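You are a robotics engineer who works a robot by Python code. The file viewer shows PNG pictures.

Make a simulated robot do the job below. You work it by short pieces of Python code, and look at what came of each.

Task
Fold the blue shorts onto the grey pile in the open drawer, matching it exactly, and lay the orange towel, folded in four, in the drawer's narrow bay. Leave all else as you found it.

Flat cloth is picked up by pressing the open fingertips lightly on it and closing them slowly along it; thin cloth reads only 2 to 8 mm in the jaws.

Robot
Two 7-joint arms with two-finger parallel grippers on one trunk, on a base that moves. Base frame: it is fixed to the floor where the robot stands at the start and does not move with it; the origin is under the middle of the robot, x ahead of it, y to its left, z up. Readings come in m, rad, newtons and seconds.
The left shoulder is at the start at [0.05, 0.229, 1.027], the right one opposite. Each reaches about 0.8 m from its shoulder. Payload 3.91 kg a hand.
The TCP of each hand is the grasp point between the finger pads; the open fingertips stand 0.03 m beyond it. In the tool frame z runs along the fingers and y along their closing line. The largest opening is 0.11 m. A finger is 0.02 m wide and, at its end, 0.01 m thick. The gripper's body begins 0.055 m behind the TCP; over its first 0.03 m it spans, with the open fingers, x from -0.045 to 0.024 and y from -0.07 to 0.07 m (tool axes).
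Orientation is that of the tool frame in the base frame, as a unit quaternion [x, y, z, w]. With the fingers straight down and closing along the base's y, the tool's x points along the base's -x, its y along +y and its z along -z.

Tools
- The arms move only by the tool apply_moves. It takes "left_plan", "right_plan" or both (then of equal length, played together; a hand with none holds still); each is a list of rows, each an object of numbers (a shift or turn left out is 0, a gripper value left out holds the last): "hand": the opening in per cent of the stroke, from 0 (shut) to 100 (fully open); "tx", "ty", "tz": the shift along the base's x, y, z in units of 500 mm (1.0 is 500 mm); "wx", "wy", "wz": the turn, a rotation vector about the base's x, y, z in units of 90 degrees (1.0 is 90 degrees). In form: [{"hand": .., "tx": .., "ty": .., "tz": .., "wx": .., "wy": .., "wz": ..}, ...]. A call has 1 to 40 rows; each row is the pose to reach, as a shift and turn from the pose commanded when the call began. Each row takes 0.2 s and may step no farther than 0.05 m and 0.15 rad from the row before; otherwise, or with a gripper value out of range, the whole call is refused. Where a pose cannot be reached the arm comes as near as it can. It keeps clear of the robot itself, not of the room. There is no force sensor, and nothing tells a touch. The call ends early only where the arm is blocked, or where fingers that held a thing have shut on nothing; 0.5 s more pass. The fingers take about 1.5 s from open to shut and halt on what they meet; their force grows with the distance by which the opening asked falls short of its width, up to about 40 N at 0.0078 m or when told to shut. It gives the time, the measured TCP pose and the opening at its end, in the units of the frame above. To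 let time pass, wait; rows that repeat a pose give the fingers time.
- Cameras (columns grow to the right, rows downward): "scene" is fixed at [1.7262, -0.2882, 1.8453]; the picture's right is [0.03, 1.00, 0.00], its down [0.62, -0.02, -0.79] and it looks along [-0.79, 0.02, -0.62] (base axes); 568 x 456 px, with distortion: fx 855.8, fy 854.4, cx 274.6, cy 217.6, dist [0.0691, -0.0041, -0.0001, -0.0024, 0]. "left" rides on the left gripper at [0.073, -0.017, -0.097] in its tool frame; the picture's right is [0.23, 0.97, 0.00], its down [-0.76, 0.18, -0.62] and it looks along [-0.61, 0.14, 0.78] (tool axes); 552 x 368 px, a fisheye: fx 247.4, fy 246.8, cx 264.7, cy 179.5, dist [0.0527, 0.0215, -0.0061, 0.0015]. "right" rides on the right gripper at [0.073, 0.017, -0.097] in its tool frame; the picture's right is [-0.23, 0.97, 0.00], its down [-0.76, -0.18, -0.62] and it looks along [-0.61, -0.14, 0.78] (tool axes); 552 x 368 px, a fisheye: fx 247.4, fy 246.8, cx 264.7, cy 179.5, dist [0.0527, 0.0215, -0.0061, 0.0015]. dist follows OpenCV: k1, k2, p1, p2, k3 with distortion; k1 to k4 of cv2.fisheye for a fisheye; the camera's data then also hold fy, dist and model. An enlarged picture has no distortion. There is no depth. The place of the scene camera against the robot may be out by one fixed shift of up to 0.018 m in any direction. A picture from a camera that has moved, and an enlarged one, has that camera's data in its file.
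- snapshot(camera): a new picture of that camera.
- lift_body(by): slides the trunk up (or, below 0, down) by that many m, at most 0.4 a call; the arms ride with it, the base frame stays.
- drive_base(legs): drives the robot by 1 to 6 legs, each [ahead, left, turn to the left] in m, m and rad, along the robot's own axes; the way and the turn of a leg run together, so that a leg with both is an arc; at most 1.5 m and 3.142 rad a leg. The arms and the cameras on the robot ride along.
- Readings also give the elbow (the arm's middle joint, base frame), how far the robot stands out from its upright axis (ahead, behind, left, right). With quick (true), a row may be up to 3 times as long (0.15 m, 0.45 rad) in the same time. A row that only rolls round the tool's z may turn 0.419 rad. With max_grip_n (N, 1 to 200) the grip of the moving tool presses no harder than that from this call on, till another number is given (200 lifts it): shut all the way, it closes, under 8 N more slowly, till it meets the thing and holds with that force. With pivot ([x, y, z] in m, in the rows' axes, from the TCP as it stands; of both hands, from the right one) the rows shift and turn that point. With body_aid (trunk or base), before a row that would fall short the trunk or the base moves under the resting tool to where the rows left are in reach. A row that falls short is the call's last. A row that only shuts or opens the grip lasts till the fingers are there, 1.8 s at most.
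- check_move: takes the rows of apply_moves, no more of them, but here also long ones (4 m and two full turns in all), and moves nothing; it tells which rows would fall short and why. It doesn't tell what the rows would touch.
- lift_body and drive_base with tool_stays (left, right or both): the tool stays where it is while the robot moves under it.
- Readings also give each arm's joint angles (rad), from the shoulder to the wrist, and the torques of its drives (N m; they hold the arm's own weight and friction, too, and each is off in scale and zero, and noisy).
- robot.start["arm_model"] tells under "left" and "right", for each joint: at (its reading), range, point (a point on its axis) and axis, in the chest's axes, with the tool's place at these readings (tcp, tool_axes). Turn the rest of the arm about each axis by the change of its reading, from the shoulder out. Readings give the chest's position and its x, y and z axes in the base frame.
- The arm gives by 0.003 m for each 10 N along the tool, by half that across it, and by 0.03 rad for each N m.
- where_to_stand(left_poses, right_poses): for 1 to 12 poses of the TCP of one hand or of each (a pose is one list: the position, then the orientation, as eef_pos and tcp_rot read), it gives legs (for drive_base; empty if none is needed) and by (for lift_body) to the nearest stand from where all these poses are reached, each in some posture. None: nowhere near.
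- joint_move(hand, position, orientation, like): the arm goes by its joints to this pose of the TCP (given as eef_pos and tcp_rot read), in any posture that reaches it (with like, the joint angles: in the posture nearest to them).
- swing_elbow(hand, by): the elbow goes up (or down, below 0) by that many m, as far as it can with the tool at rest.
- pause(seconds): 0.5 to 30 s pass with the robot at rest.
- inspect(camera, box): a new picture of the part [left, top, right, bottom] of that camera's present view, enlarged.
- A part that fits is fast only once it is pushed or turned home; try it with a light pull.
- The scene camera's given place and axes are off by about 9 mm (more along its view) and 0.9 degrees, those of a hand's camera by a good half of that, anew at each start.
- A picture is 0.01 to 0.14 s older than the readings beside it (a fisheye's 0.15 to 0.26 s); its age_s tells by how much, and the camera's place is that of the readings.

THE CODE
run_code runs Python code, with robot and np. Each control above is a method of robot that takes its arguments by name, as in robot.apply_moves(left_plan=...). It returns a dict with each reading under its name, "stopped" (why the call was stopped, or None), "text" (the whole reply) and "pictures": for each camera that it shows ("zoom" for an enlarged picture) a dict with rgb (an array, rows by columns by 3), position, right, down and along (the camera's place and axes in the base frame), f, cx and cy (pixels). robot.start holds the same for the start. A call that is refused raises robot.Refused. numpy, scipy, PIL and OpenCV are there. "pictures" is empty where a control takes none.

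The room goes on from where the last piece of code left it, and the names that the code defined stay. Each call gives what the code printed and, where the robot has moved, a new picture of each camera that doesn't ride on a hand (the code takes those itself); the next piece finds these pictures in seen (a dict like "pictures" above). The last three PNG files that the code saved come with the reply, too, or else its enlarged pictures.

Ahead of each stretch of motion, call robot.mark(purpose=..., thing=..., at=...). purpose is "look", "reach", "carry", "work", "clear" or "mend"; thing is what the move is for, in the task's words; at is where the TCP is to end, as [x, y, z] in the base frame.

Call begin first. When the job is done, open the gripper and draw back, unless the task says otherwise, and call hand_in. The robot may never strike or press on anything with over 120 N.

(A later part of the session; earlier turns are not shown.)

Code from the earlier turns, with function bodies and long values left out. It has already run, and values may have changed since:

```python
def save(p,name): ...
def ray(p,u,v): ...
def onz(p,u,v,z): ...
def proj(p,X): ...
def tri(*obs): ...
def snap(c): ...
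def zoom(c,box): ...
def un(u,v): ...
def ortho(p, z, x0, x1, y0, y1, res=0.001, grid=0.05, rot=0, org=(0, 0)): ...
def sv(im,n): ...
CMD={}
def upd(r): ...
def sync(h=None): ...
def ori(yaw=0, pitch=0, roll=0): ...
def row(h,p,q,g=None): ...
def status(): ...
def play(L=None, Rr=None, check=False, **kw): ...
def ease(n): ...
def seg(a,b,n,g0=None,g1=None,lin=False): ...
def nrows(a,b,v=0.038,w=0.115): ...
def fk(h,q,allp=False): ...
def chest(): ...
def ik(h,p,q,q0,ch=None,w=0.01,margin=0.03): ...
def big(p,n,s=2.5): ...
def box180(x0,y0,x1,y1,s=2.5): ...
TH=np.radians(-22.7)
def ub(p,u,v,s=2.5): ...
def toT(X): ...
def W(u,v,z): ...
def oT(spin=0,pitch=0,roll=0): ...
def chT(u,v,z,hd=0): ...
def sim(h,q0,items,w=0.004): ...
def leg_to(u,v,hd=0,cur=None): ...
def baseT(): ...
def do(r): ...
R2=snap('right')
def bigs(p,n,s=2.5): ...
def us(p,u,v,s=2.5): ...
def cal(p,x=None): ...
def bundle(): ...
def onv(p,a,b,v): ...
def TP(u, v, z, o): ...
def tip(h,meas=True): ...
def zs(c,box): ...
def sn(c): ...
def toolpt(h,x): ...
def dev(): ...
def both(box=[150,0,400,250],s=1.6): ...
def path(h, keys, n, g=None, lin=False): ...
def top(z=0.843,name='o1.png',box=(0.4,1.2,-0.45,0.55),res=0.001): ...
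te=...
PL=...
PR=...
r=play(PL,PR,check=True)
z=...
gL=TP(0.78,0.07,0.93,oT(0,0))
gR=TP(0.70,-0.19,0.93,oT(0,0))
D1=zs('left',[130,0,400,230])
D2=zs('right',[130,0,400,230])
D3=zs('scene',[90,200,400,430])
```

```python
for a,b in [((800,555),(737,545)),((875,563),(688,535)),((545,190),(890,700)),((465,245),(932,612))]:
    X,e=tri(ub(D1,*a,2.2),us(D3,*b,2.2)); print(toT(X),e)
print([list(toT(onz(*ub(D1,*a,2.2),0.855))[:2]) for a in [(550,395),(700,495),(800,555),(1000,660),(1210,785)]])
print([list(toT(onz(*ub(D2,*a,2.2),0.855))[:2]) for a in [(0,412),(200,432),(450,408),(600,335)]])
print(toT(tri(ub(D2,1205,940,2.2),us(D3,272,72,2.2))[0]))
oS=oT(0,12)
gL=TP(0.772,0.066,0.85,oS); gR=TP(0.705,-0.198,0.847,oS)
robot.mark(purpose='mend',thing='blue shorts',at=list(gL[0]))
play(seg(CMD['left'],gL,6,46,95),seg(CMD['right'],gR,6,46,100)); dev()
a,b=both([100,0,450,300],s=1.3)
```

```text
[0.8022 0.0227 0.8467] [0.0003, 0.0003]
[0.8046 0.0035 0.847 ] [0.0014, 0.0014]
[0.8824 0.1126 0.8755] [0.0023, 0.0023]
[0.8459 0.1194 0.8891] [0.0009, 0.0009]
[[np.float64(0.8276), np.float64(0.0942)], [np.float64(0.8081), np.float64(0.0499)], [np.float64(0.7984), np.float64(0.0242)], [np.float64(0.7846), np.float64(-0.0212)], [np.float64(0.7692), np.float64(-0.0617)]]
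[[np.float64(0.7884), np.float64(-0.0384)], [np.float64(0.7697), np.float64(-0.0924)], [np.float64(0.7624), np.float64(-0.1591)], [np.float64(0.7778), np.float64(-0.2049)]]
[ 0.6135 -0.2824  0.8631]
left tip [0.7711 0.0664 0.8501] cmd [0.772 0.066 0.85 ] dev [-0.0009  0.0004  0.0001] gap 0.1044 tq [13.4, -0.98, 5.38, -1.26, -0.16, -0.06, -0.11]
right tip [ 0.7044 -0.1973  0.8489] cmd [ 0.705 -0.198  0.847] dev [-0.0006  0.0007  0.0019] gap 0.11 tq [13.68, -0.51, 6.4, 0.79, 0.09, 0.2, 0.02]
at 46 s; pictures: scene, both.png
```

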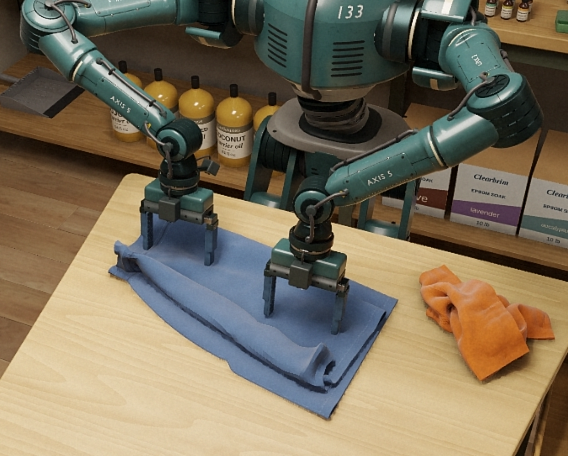

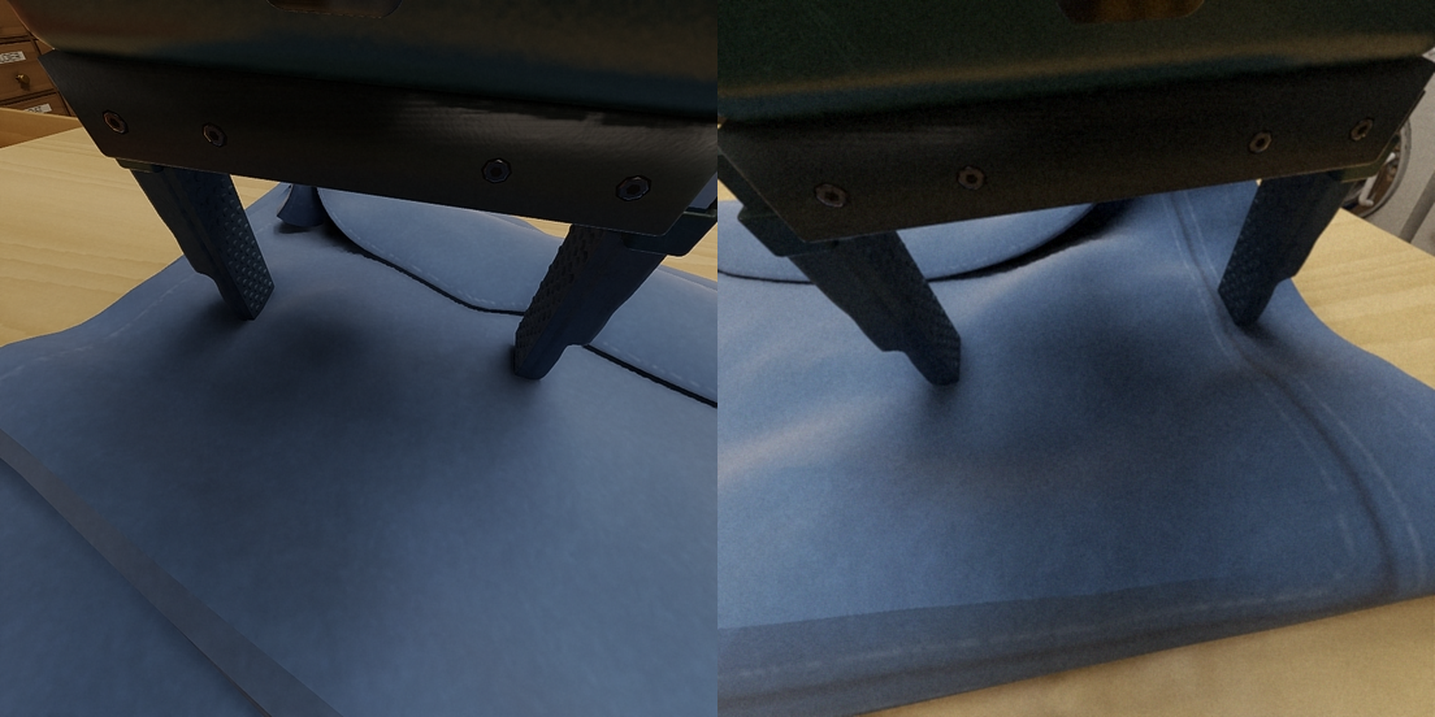

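```python
PL=path('left',[(0.79,0.066,0.852,oS),(0.83,0.064,0.852,oS),(0.875,0.062,0.853,oS)],8,lin=True)
PR=path('right',[(0.72,-0.198,0.853,oS),(0.76,-0.2,0.853,oS),(0.81,-0.204,0.854,oS)],8,lin=True)
robot.mark(purpose='mend',thing='blue shorts',at=list(PL[-1][0]))
play(PL,PR); dev()
a,b=both([100,0,450,300],s=1.3); D3=zs('scene',[90,200,400,440]); bigs(D3,'z1.png',2.2)
```

```text
left tip [0.875  0.0613 0.8528] cmd [0.875 0.062 0.853] dev [ 0.     -0.0007 -0.0002] gap 0.1044 tq [16.55, -0.4, 5.21, -1.92, -0.25, 0.22, 0.01]
right tip [ 0.8099 -0.2034  0.8543] cmd [ 0.81  -0.204  0.854] dev [-0.0001  0.0006  0.0003] gap 0.11 tq [18.15, 0.47, 8.58, 0.06, -0.32, 0.3, 0.04]
at 48 s; pictures: scene, both.png, z1.png
```

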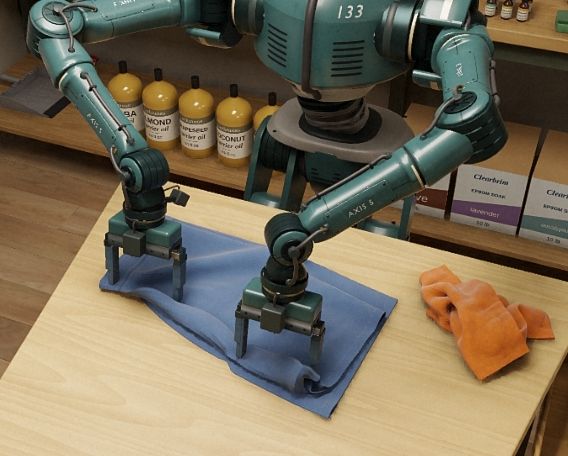

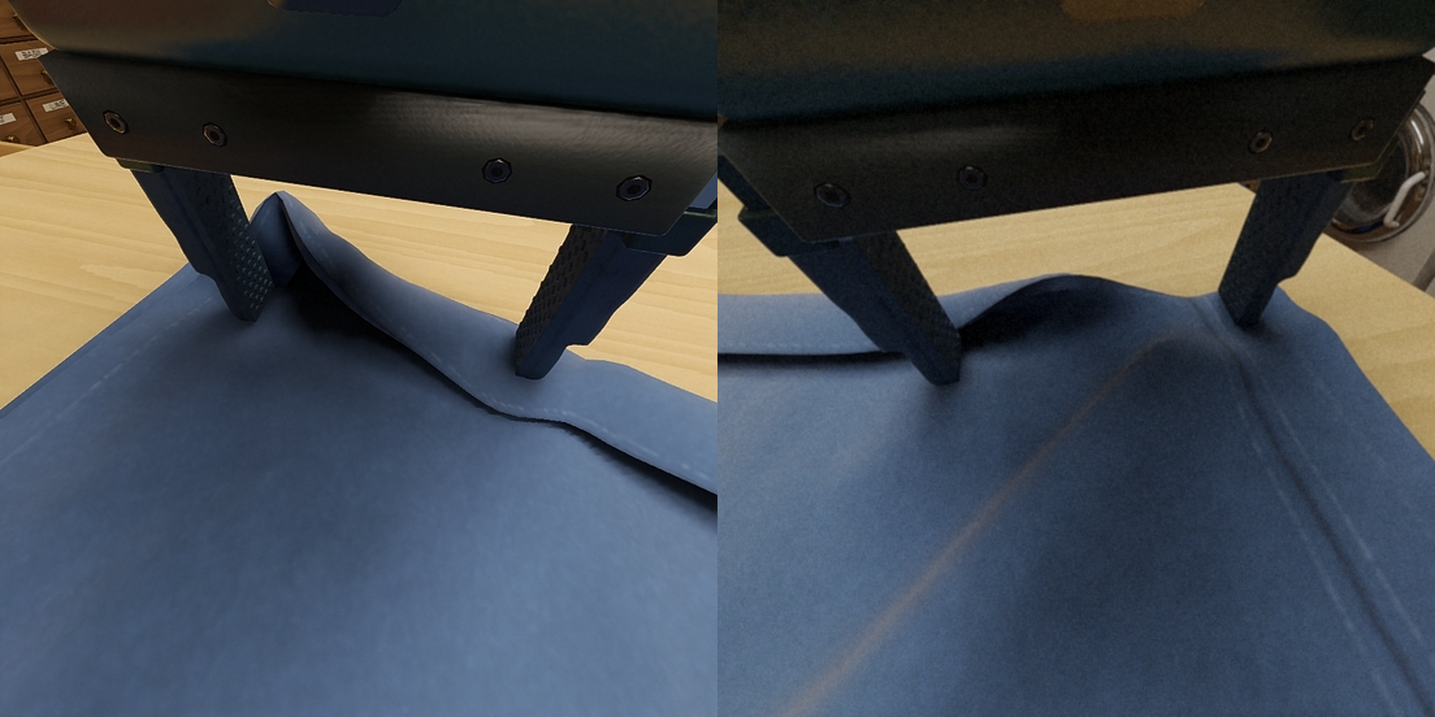

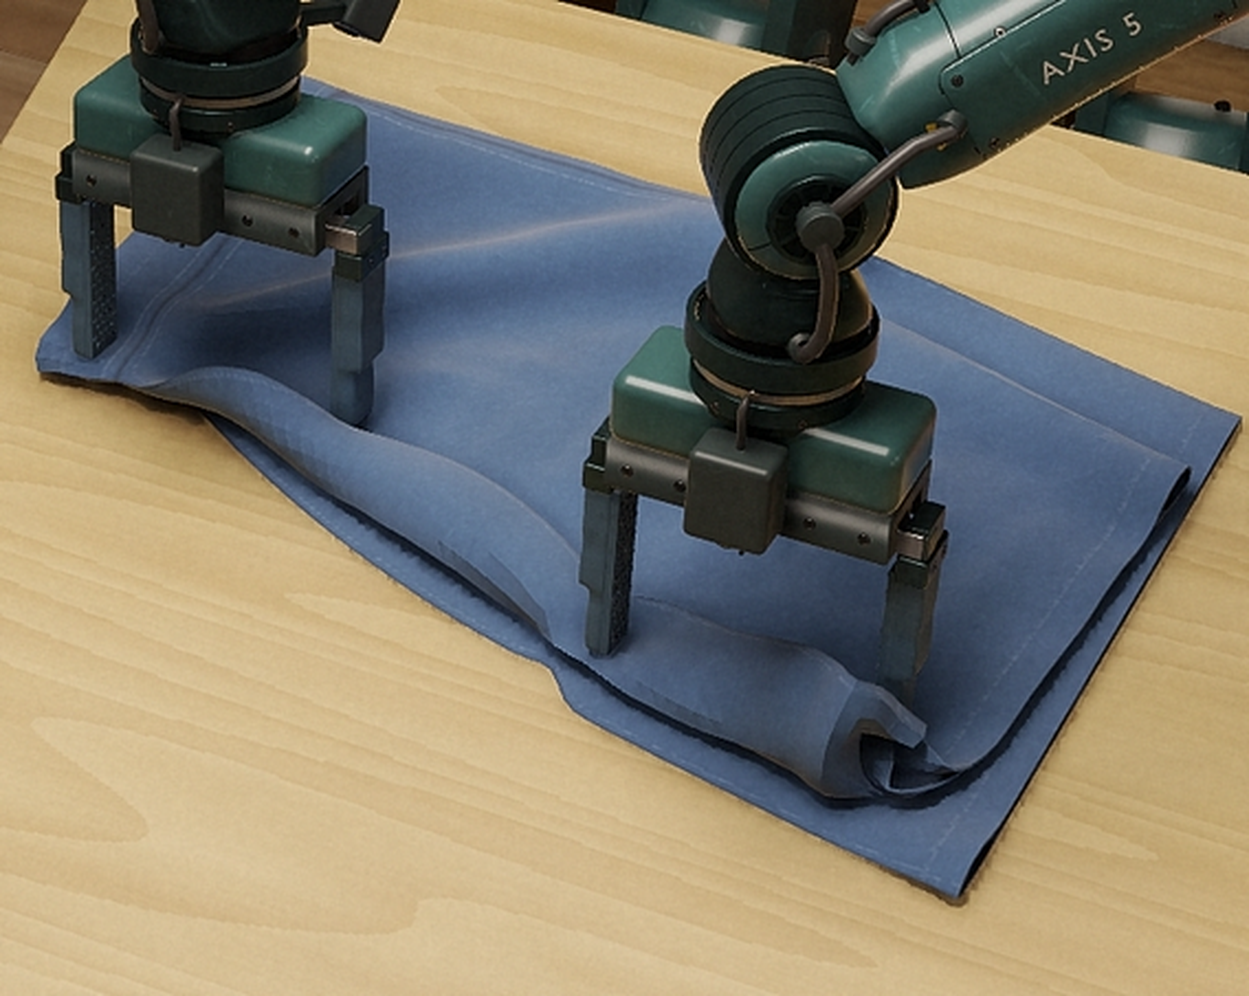

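```python
PL=path('left',[(0.90,0.064,0.8545,oS),(0.93,0.068,0.855,oT(0,15)),(0.96,0.072,0.857,oT(0,18))],8,lin=True)
PR=path('right',[(0.828,-0.198,0.86,oS),(0.855,-0.18,0.861,oS),(0.885,-0.155,0.861,oS)],8,lin=True)
robot.mark(purpose='mend',thing='blue shorts',at=list(PL[-1][0]))
play(PL,PR); dev()
a,b=both([100,0,450,300],s=1.3); D3=zs('scene',[90,200,400,440]); bigs(D3,'z1.png',2.2)
```

```text
left tip [0.9603 0.0722 0.8566] cmd [0.96  0.072 0.857] dev [ 0.0003  0.0002 -0.0004] gap 0.1044 tq [18.19, -0.76, 4.35, -1.86, -0.16, 0.31, 0.09]
right tip [ 0.8843 -0.1547  0.8604] cmd [ 0.885 -0.155  0.861] dev [-0.0007  0.0003 -0.0006] gap 0.11 tq [21.22, 0.19, 8.83, -1.11, -0.06, 0.02, -0.06]
at 51 s; pictures: scene, both.png, z1.png
```

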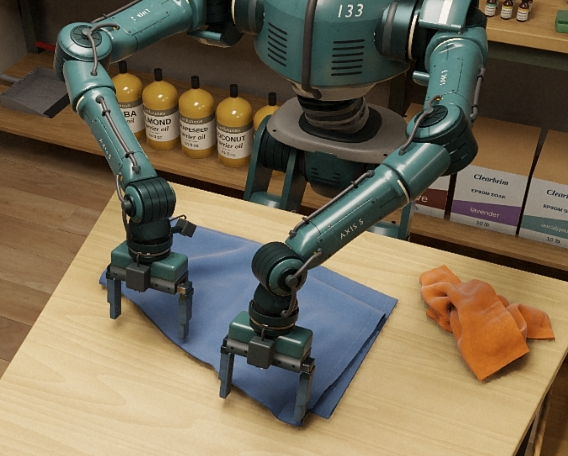

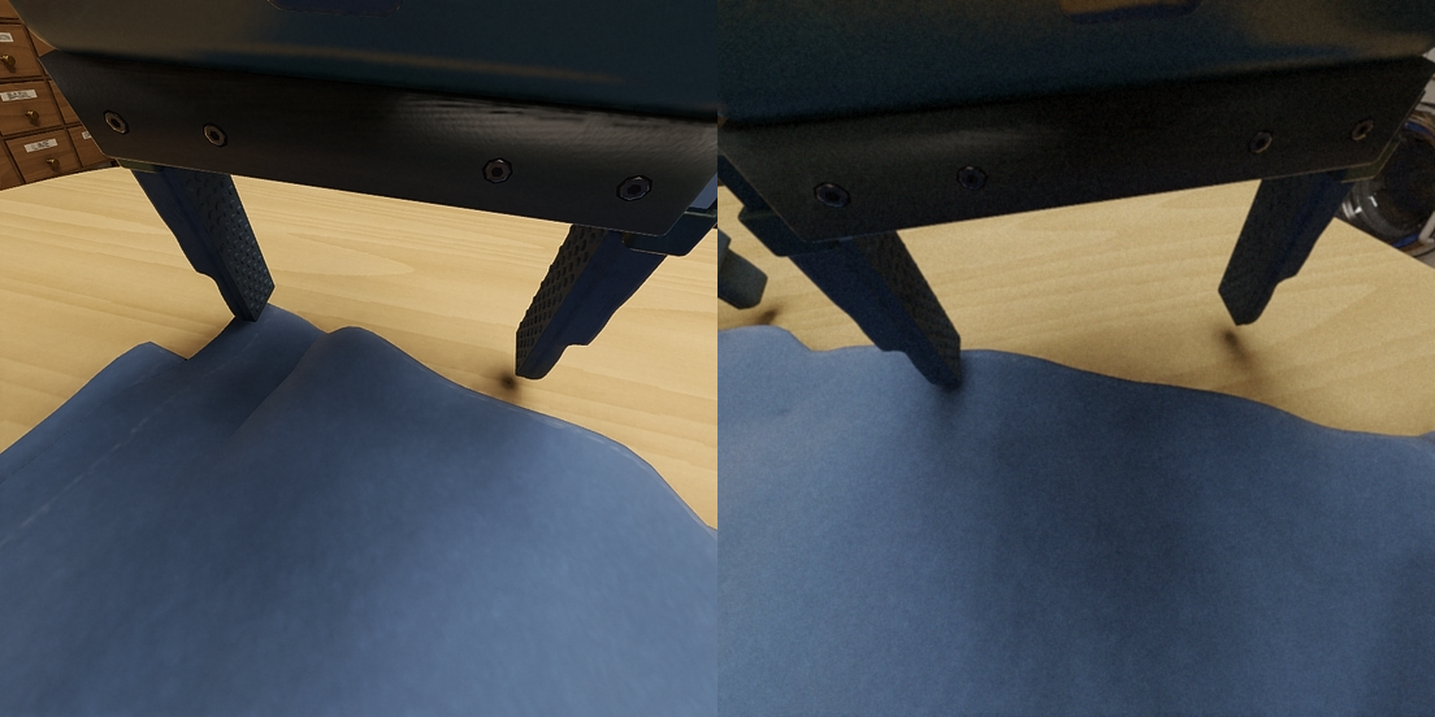

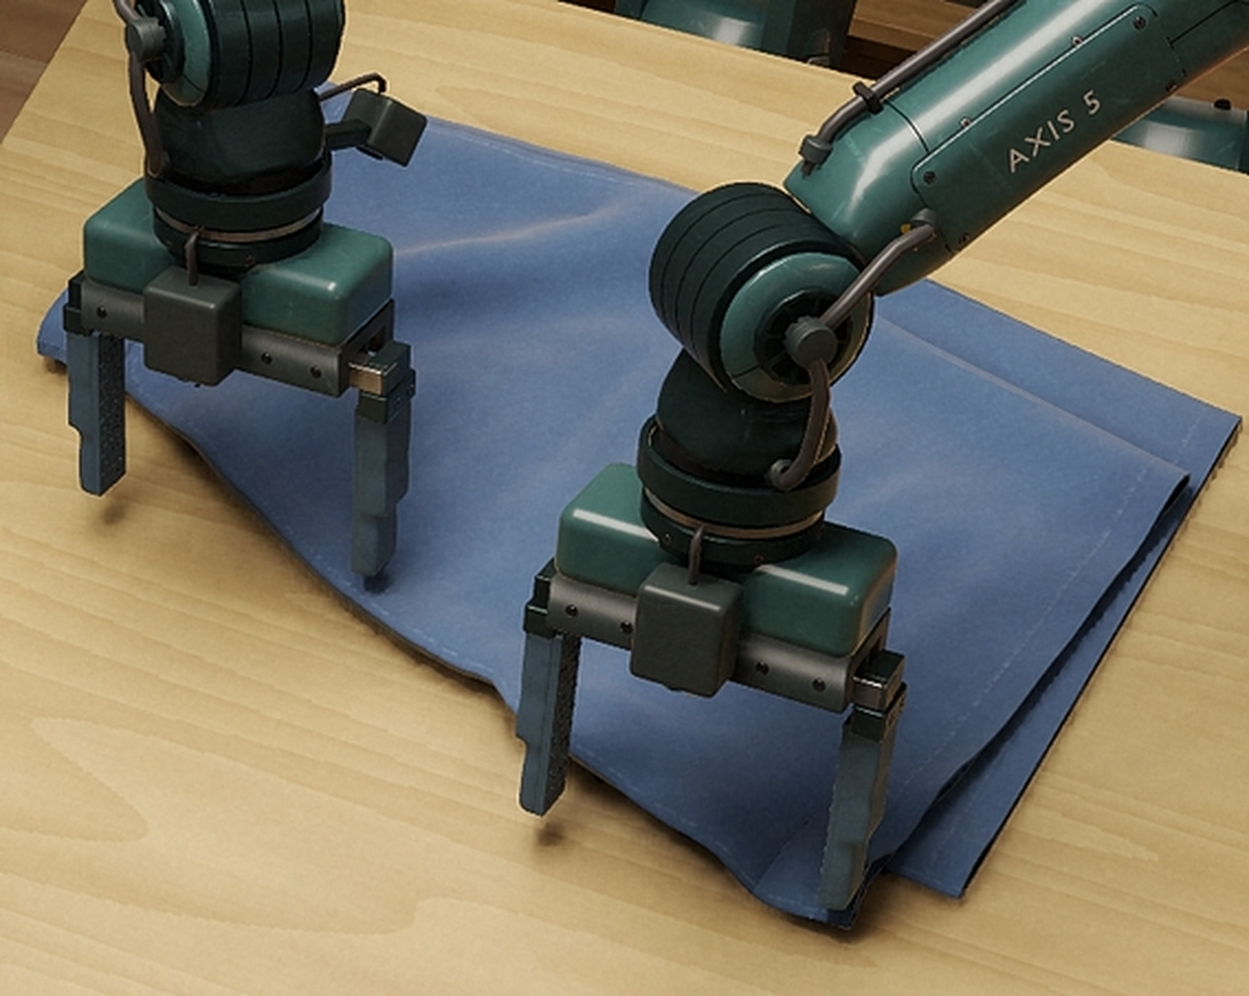

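```python
PL=path('left',[(0.93,0.085,0.90,oT(0,12)),(0.76,0.16,0.95,oT(0,0))],7)
PR=path('right',[(0.86,-0.17,0.90,oT(0,8)),(0.70,-0.25,0.95,oT(0,0))],7)
robot.mark(purpose='mend',thing='blue shorts',at=list(PL[-1][0]))
play(PL,PR); dev()
p=top(0.847); a=sn('left'); b=sn('right')
sv(np.concatenate([ortho(a,0.847,0.55,1.05,-0.35,0.3,rot=TH),ortho(b,0.847,0.55,1.05,-0.35,0.3,rot=TH)],1),'o2.png')
D3=zs('scene',[80,200,410,450]); bigs(D3,'z1.png',2.2)
```

```text
Traceback (most recent call last):
  File "code39", line 5, in <module>
    play(PL,PR); dev()
    ~~~~^^^^^^^
  File "code5", line 32, in play
    r=robot.apply_moves(**a,**kw); upd(r)
Refused: row 5 steps farther than a row can; nothing moved
at 51 s; pictures: scene
```

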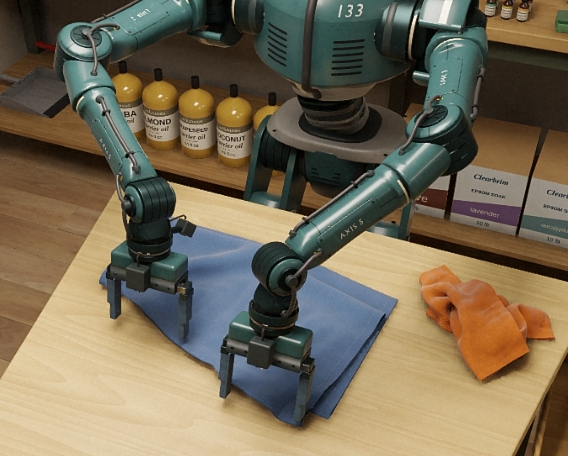

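```python
def okrows(h,P,v=0.047,w=0.14):
    prev=CMD[h]
    for x in P:
        if np.linalg.norm(x[0]-prev[0])>v or (x[1]*prev[1].inv()).magnitude()>w: return False
        prev=x
    return True
def plan(kl=None,kr=None,n=2,gl=None,gr=None,lin=False,v=0.047):
    while True:
        PL=path('left',kl,n,gl,lin) if kl else None; PR=path('right',kr,n,gr,lin) if kr else None
        if (PL is None or okrows('left',PL,v)) and (PR is None or okrows('right',PR,v)): return PL,PR
        n+=1
        if n>40: raise Exception('too long')
def go(kl=None,kr=None,purpose='work',thing='blue shorts',n=2,gl=None,gr=None,lin=False,v=0.047,**kw):
    PL,PR=plan(kl,kr,n,gl,lin,v)
    a={}
    if PL: a['left_plan']=[row('left',*x) for x in PL]
    if PR: a['right_plan']=[row('right',*x) for x in PR]
    t=robot.check_move(**a)['text']
    if 'every row' not in t: raise Exception(t)
    robot.mark(purpose=purpose,thing=thing,at=[float(x) for x in (PL or PR)[-1][0]])
    return play(PL,PR,**kw)
go([(0.93,0.085,0.90,oT(0,12)),(0.76,0.16,0.95,oT(0,0))],[(0.86,-0.17,0.90,oT(0,8)),(0.70,-0.25,0.95,oT(0,0))],'mend'); dev()
p=top(0.847); a=sn('left'); b=sn('right')
sv(np.concatenate([ortho(a,0.847,0.55,1.05,-0.35,0.3,rot=TH),ortho(b,0.847,0.55,1.05,-0.35,0.3,rot=TH)],1),'o2.png')
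D3=zs('scene',[80,200,410,450]); bigs(D3,'z1.png',2.2)
```

```text
left tip [0.7599 0.1606 0.9501] cmd [0.76 0.16 0.95] dev [-0.0001  0.0006  0.0001] gap 0.1044 tq [12.47, -2.41, 6.33, -1.49, 0.09, -0.08, -0.06]
right tip [ 0.7    -0.2501  0.9509] cmd [ 0.7  -0.25  0.95] dev [ 0.     -0.0001  0.0009] gap 0.0 tq [13.9, -1.61, 8.78, -0.44, 0.16, -0.14, -0.08]
at 53 s; pictures: scene, o1.png, o2.png, z1.png
```

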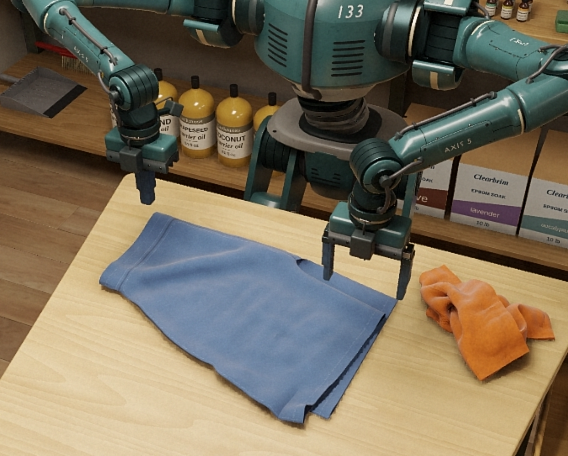

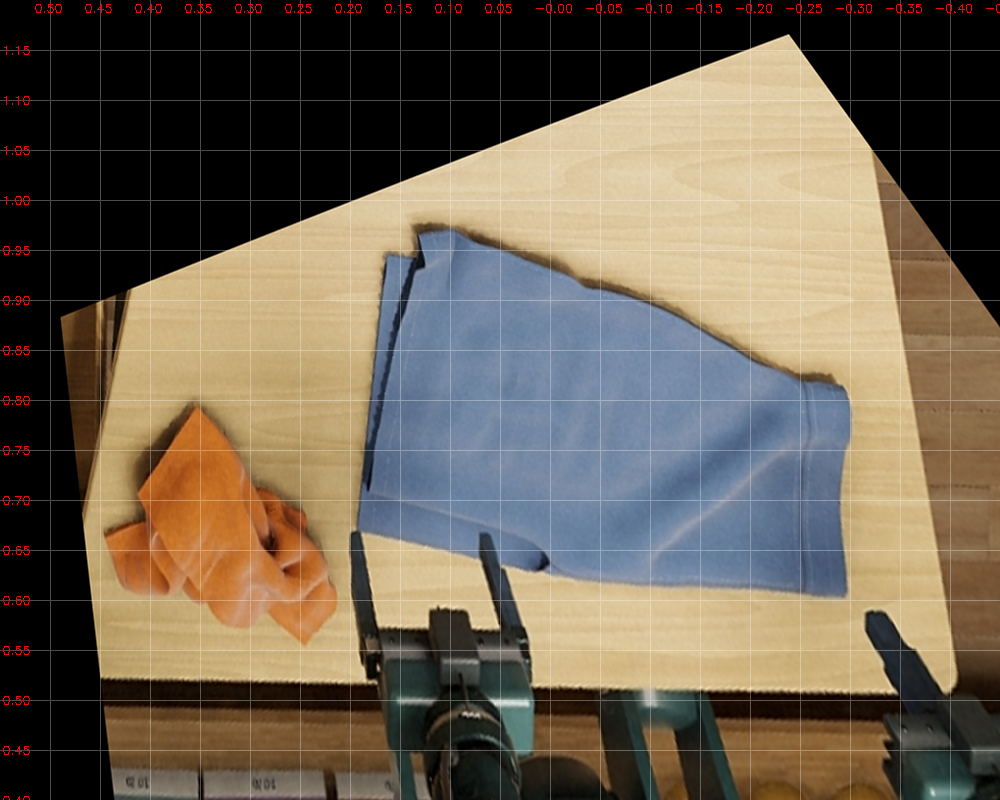

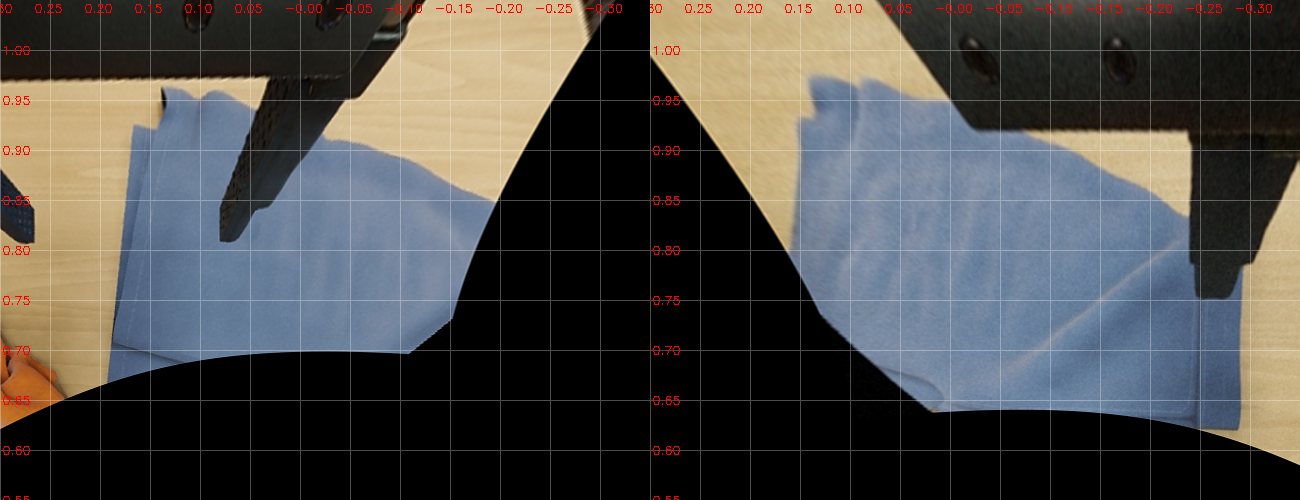

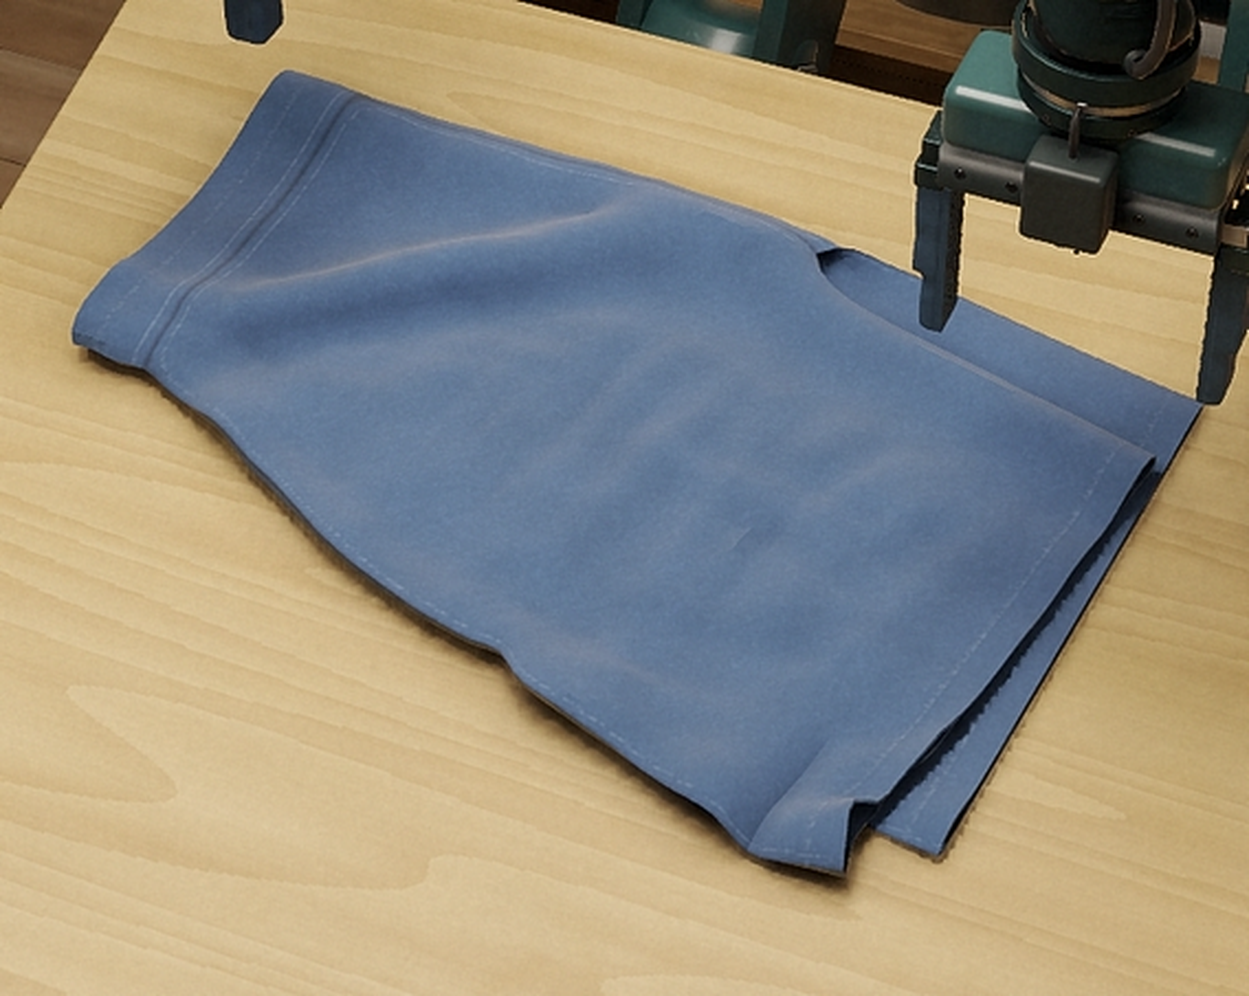

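```python
def go(kl=None,kr=None,purpose='work',thing='blue shorts',n=2,gl=None,gr=None,lin=False,v=0.047,**kw):
    PL,PR=plan(kl,kr,n=n,gl=gl,gr=gr,lin=lin,v=v)
    a={}
    if PL: a['left_plan']=[row('left',*x) for x in PL]
    if PR: a['right_plan']=[row('right',*x) for x in PR]
    t=robot.check_move(**a)['text']
    if 'every row' not in t: raise Exception(t)
    robot.mark(purpose=purpose,thing=thing,at=[float(x) for x in (PL or PR)[-1][0]])
    return play(PL,PR,**kw)
go([(0.745,0.085,0.885,oT(0,0))],[(0.715,-0.262,0.895,oT(90,0))],'mend',gr=[0,80]); dev()
E1=zs('right',[100,0,450,260]); big(E1,'r.png',2.4)
```

```text
left tip [0.7455 0.085  0.8852] cmd [0.745 0.085 0.885] dev [0.0005 0.     0.0002] gap 0.1044 tq [13.64, -1.0, 5.8, -1.44, 0.04, 0.03, -0.05]
right tip [ 0.7153 -0.2618  0.8952] cmd [ 0.715 -0.262  0.895] dev [0.0003 0.0002 0.0002] gap 0.0877 tq [14.1, -0.22, 8.23, -0.03, -0.12, 0.17, 0.03]
at 56 s; pictures: scene, r.png
```

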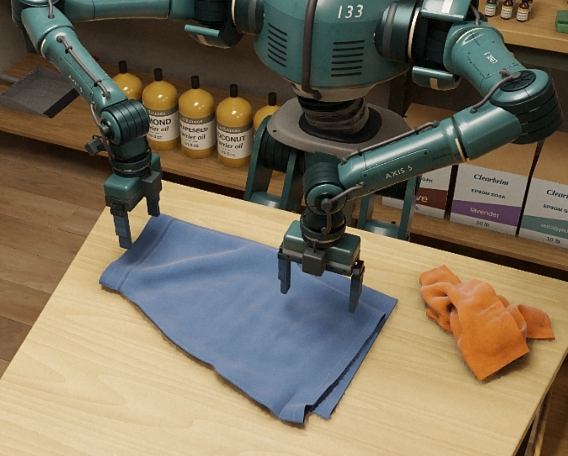

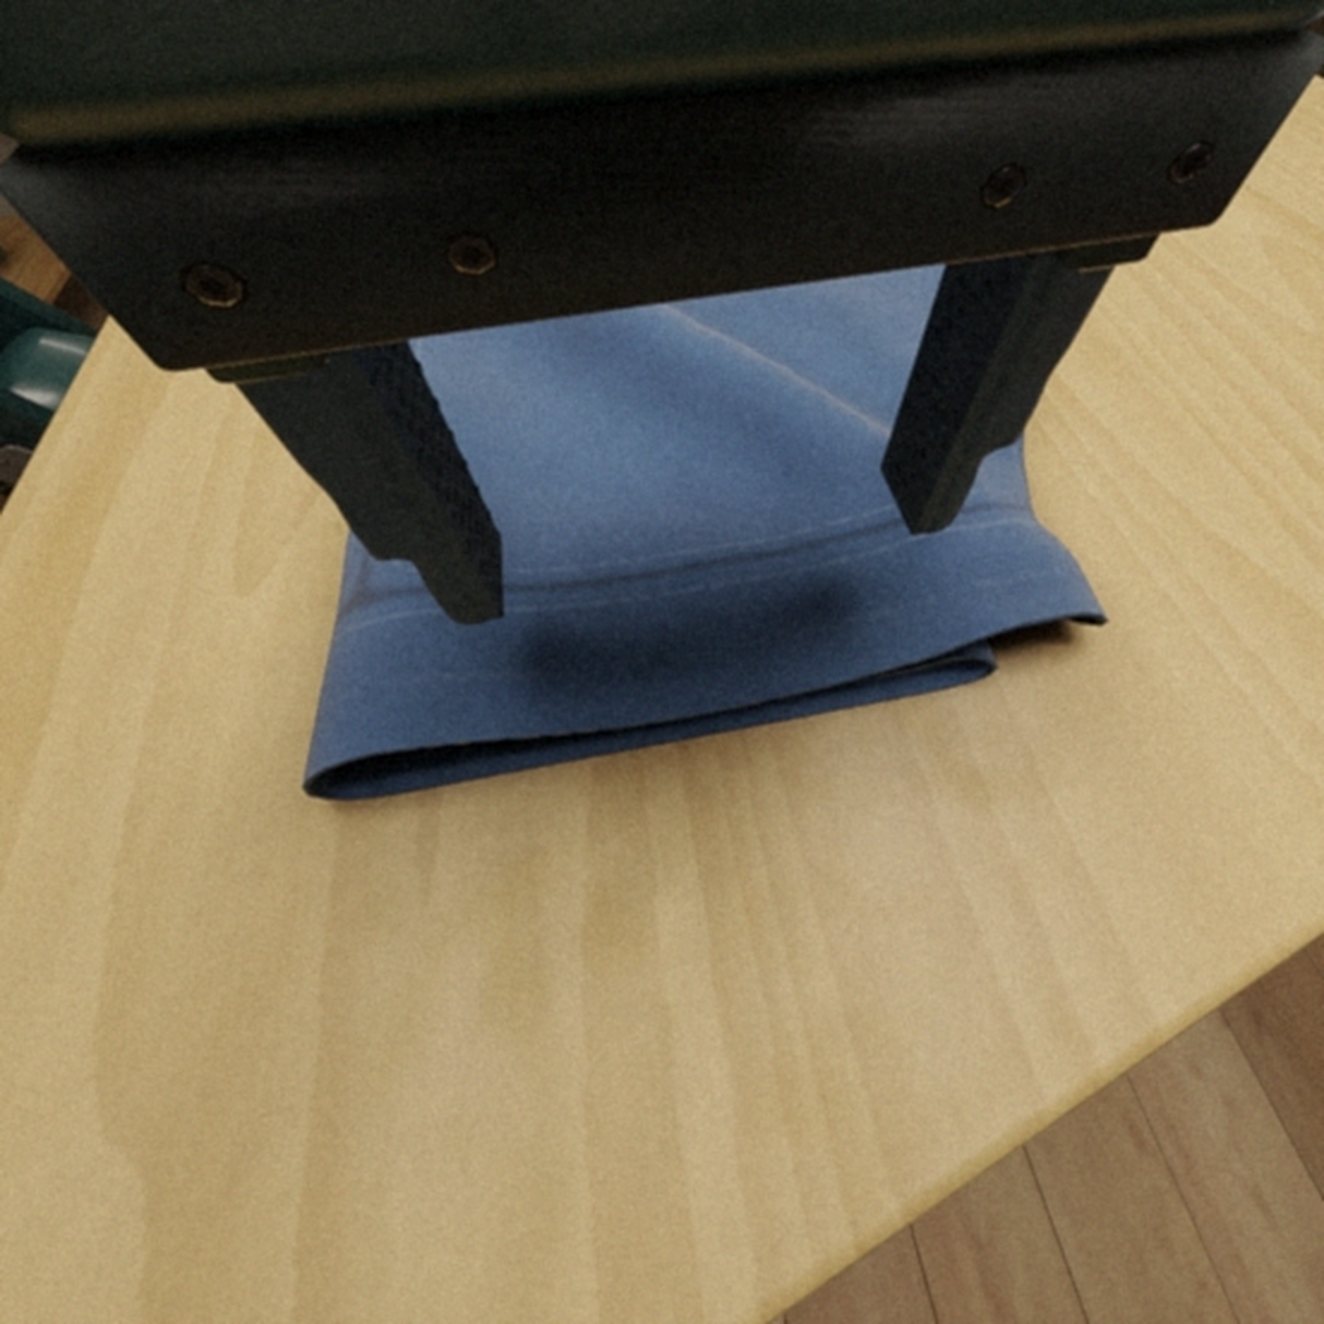

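```python
print(toT(onz(*ub(E1,305,785,2.4),0.848)),toT(onz(*ub(E1,996,662,2.4),0.845)),toT(onz(*ub(E1,1107,622,2.4),0.847)))
go([(0.745,0.085,0.848,oT(0,0))],[(0.715,-0.262,0.849,oT(90,0))],'mend',n=3); dev()
go([(0.712,0.089,0.848,oT(0,0))],[(0.682,-0.262,0.849,oT(90,0))],'mend',n=6); dev()
E1=zs('right',[100,0,450,260]); big(E1,'r.png',2); p=top(0.847)
```

```text
[ 0.6121 -0.2732  0.848 ] [ 0.7895 -0.2813  0.845 ] [ 0.8244 -0.2783  0.847 ]
left tip [0.7454 0.0852 0.8484] cmd [0.745 0.085 0.848] dev [0.0004 0.0002 0.0004] gap 0.1044 tq [13.52, -0.02, 5.53, -0.98, -0.02, 0.1, 0.01]
right tip [ 0.7152 -0.2626  0.8496] cmd [ 0.715 -0.262  0.849] dev [ 0.0002 -0.0006  0.0006] gap 0.0877 tq [14.99, -0.2, 8.06, 0.29, -0.1, 0.14, 0.05]
left tip [0.7122 0.0885 0.8482] cmd [0.712 0.089 0.848] dev [ 0.0002 -0.0005  0.0002] gap 0.1044 tq [12.99, -0.92, 5.86, -0.53, 0.15, -0.01, -0.09]
right tip [ 0.6818 -0.2623  0.8492] cmd [ 0.682 -0.262  0.849] dev [-0.0002 -0.0003  0.0002] gap 0.0877 tq [13.2, -0.34, 7.42, 0.9, 0.22, 0.01, -0.07]
at 59 s; pictures: scene, r.png, o1.png
```

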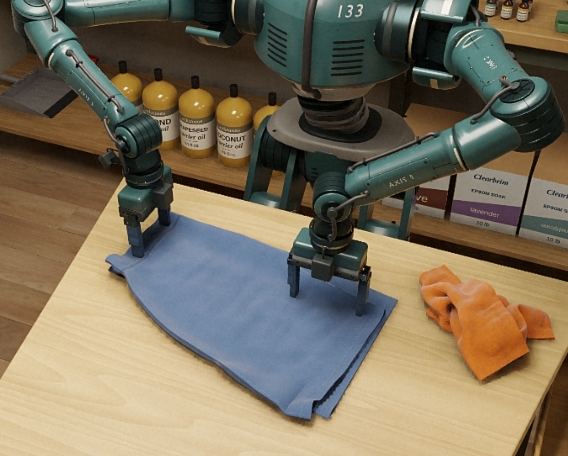

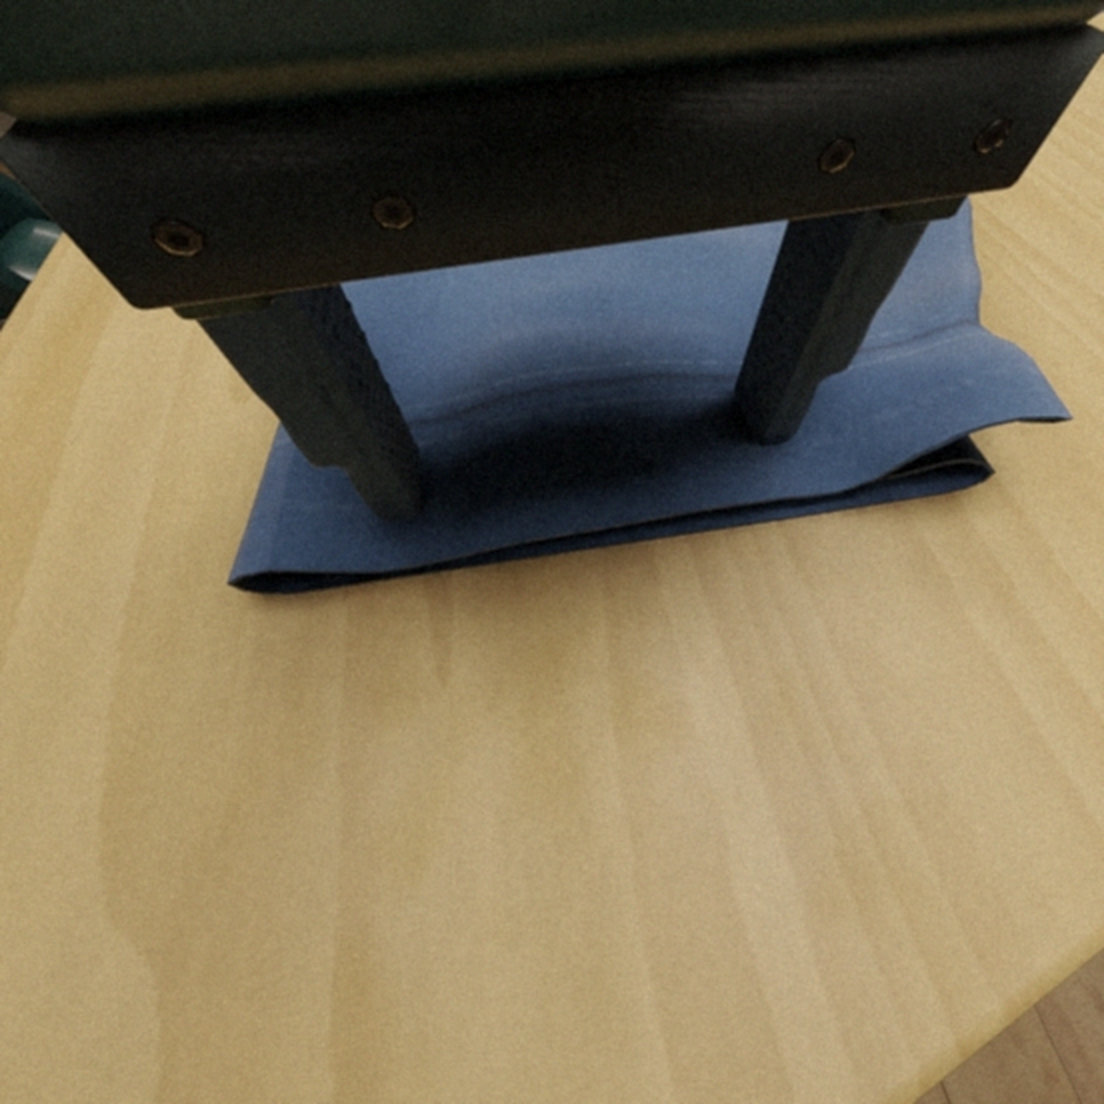

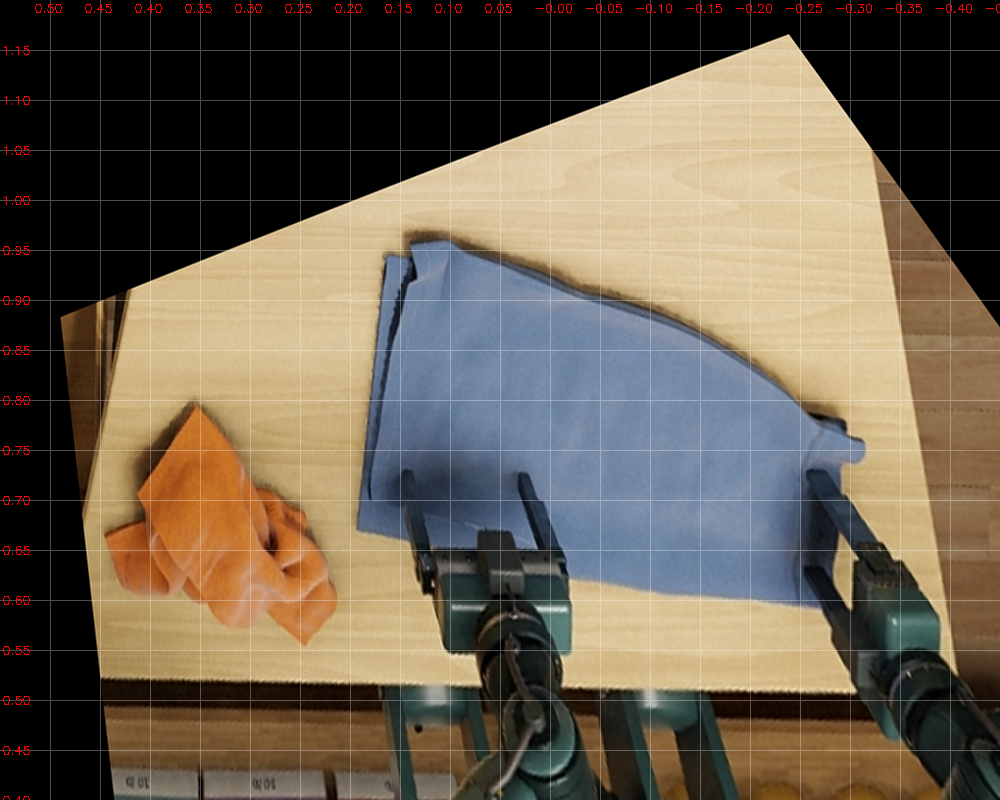

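```python
print('washer',toT(onz(*ub(cal(R2),1003,638),0)),toT(onz(*ub(cal(R2),903,447),0)),'sink legs',toT(onz(*ub(cal(R2),1013,682),0)),toT(onz(*ub(cal(R2),1100,890),0)),'basket',toT(onz(*ub(cal(R2),720,375),0)))
go([(0.712,0.089,0.875,oT(0,0)),(0.68,0.10,0.92,oT(0,0)),(0.64,0.12,0.96,oT(-10,5))],[(0.684,-0.255,0.868,oT(90,0)),(0.692,-0.205,0.868,oT(90,0)),(0.695,-0.198,0.8465,oT(90,0))],'reach',n=6,gr=[80,100]); dev()
```

```text
washer [ 0.7047 -1.2767  0.    ] [ 1.3141 -1.2662  0.    ] sink legs [ 0.5965 -1.2513  0.    ] [ 0.1003 -1.2504  0.    ] basket [ 1.7107 -0.8249  0.    ]
left tip [0.64   0.1196 0.9601] cmd [0.64 0.12 0.96] dev [ 0.     -0.0004  0.0001] gap 0.1044 tq [9.49, -2.18, 5.07, -1.75, 0.0, -0.08, -0.1]
right tip [ 0.6951 -0.1976  0.8468] cmd [ 0.695  -0.198   0.8465] dev [0.0001 0.0004 0.0003] gap 0.1078 tq [15.49, 0.05, 8.09, 0.62, -0.03, 0.15, 0.01]
at 61 s; pictures: scene
```

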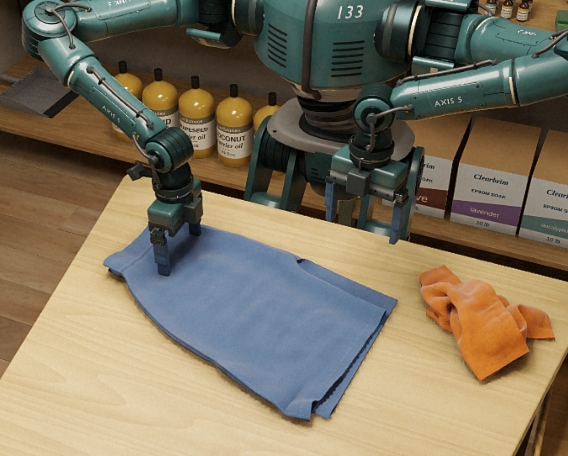

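```python
go(None,[(0.695,-0.203,0.8445,oT(90,0)),(0.695,-0.22,0.8445,oT(91,0)),(0.695,-0.24,0.8445,oT(92,0))],'carry',n=6,lin=True); dev()
E1=zs('right',[100,0,450,260]); big(E1,'r.png',2); p=top(0.847)
```

```text
left tip [0.64   0.1197 0.9598] cmd [0.64 0.12 0.96] dev [ 0.     -0.0003 -0.0002] gap 0.1044 tq [9.53, -2.26, 4.7, -1.68, -0.04, -0.03, -0.06]
right tip [ 0.6946 -0.2395  0.8459] cmd [ 0.695  -0.24    0.8445] dev [-0.0004  0.0005  0.0014] gap 0.1076 tq [14.18, 0.3, 6.67, 0.34, -0.09, -0.52, -0.05]
at 62 s; pictures: scene, r.png, o1.png
```

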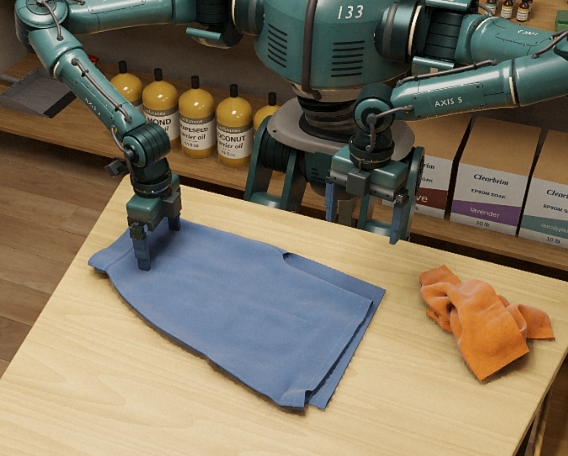

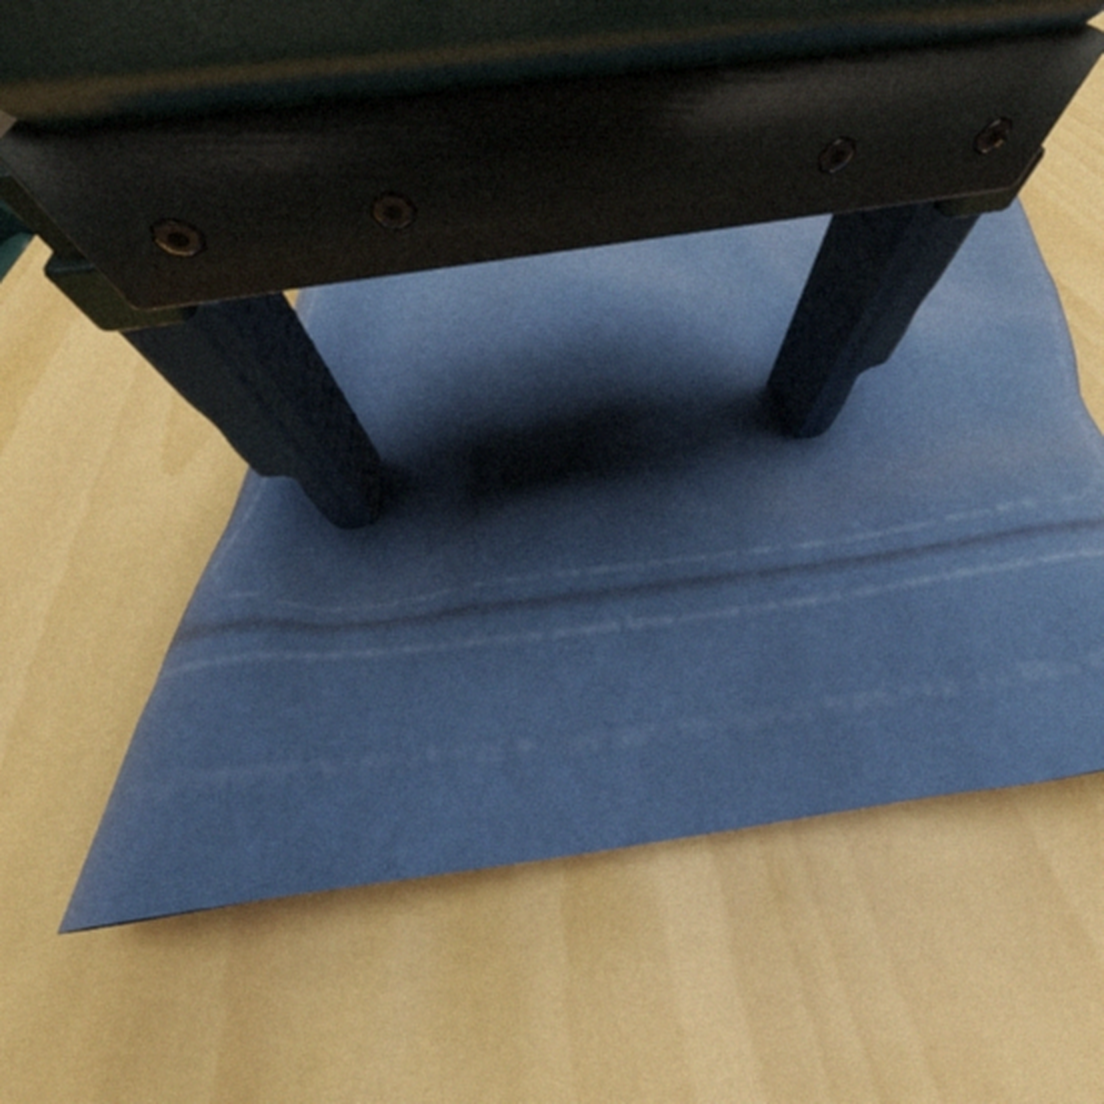

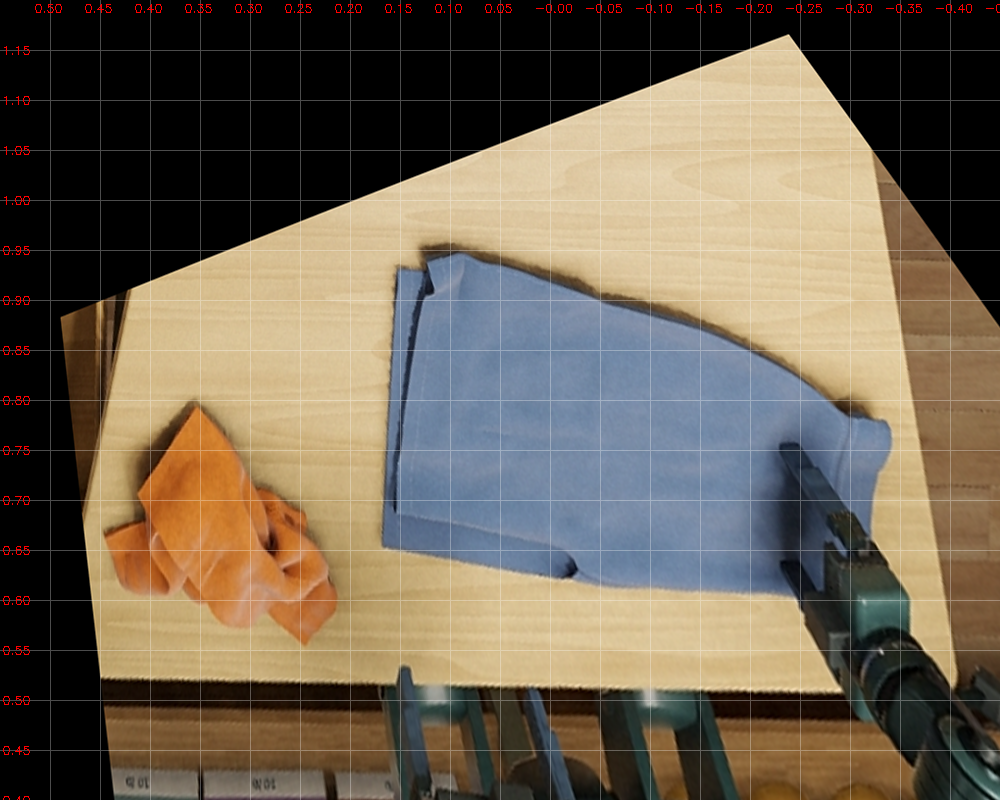

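```python
go(None,[(0.697,-0.295,0.844,oT(95,0)),(0.70,-0.35,0.844,oT(98,0))],'carry',n=10); dev()
E1=zs('right',[60,0,490,260]); big(E1,'r.png',2); p=top(0.847,box=(0.4,1.2,-0.55,0.45))
```

```text
left tip [0.6398 0.1199 0.9597] cmd [0.64 0.12 0.96] dev [-0.0002 -0.0001 -0.0003] gap 0.1044 tq [10.26, -2.38, 5.32, -1.4, -0.01, 0.01, -0.04]
right tip [ 0.6998 -0.3495  0.8455] cmd [ 0.7   -0.35   0.844] dev [-0.0002  0.0005  0.0015] gap 0.1076 tq [12.2, -0.15, 6.93, -0.25, -0.51, -0.37, -0.08]
at 65 s; pictures: scene, r.png, o1.png
```

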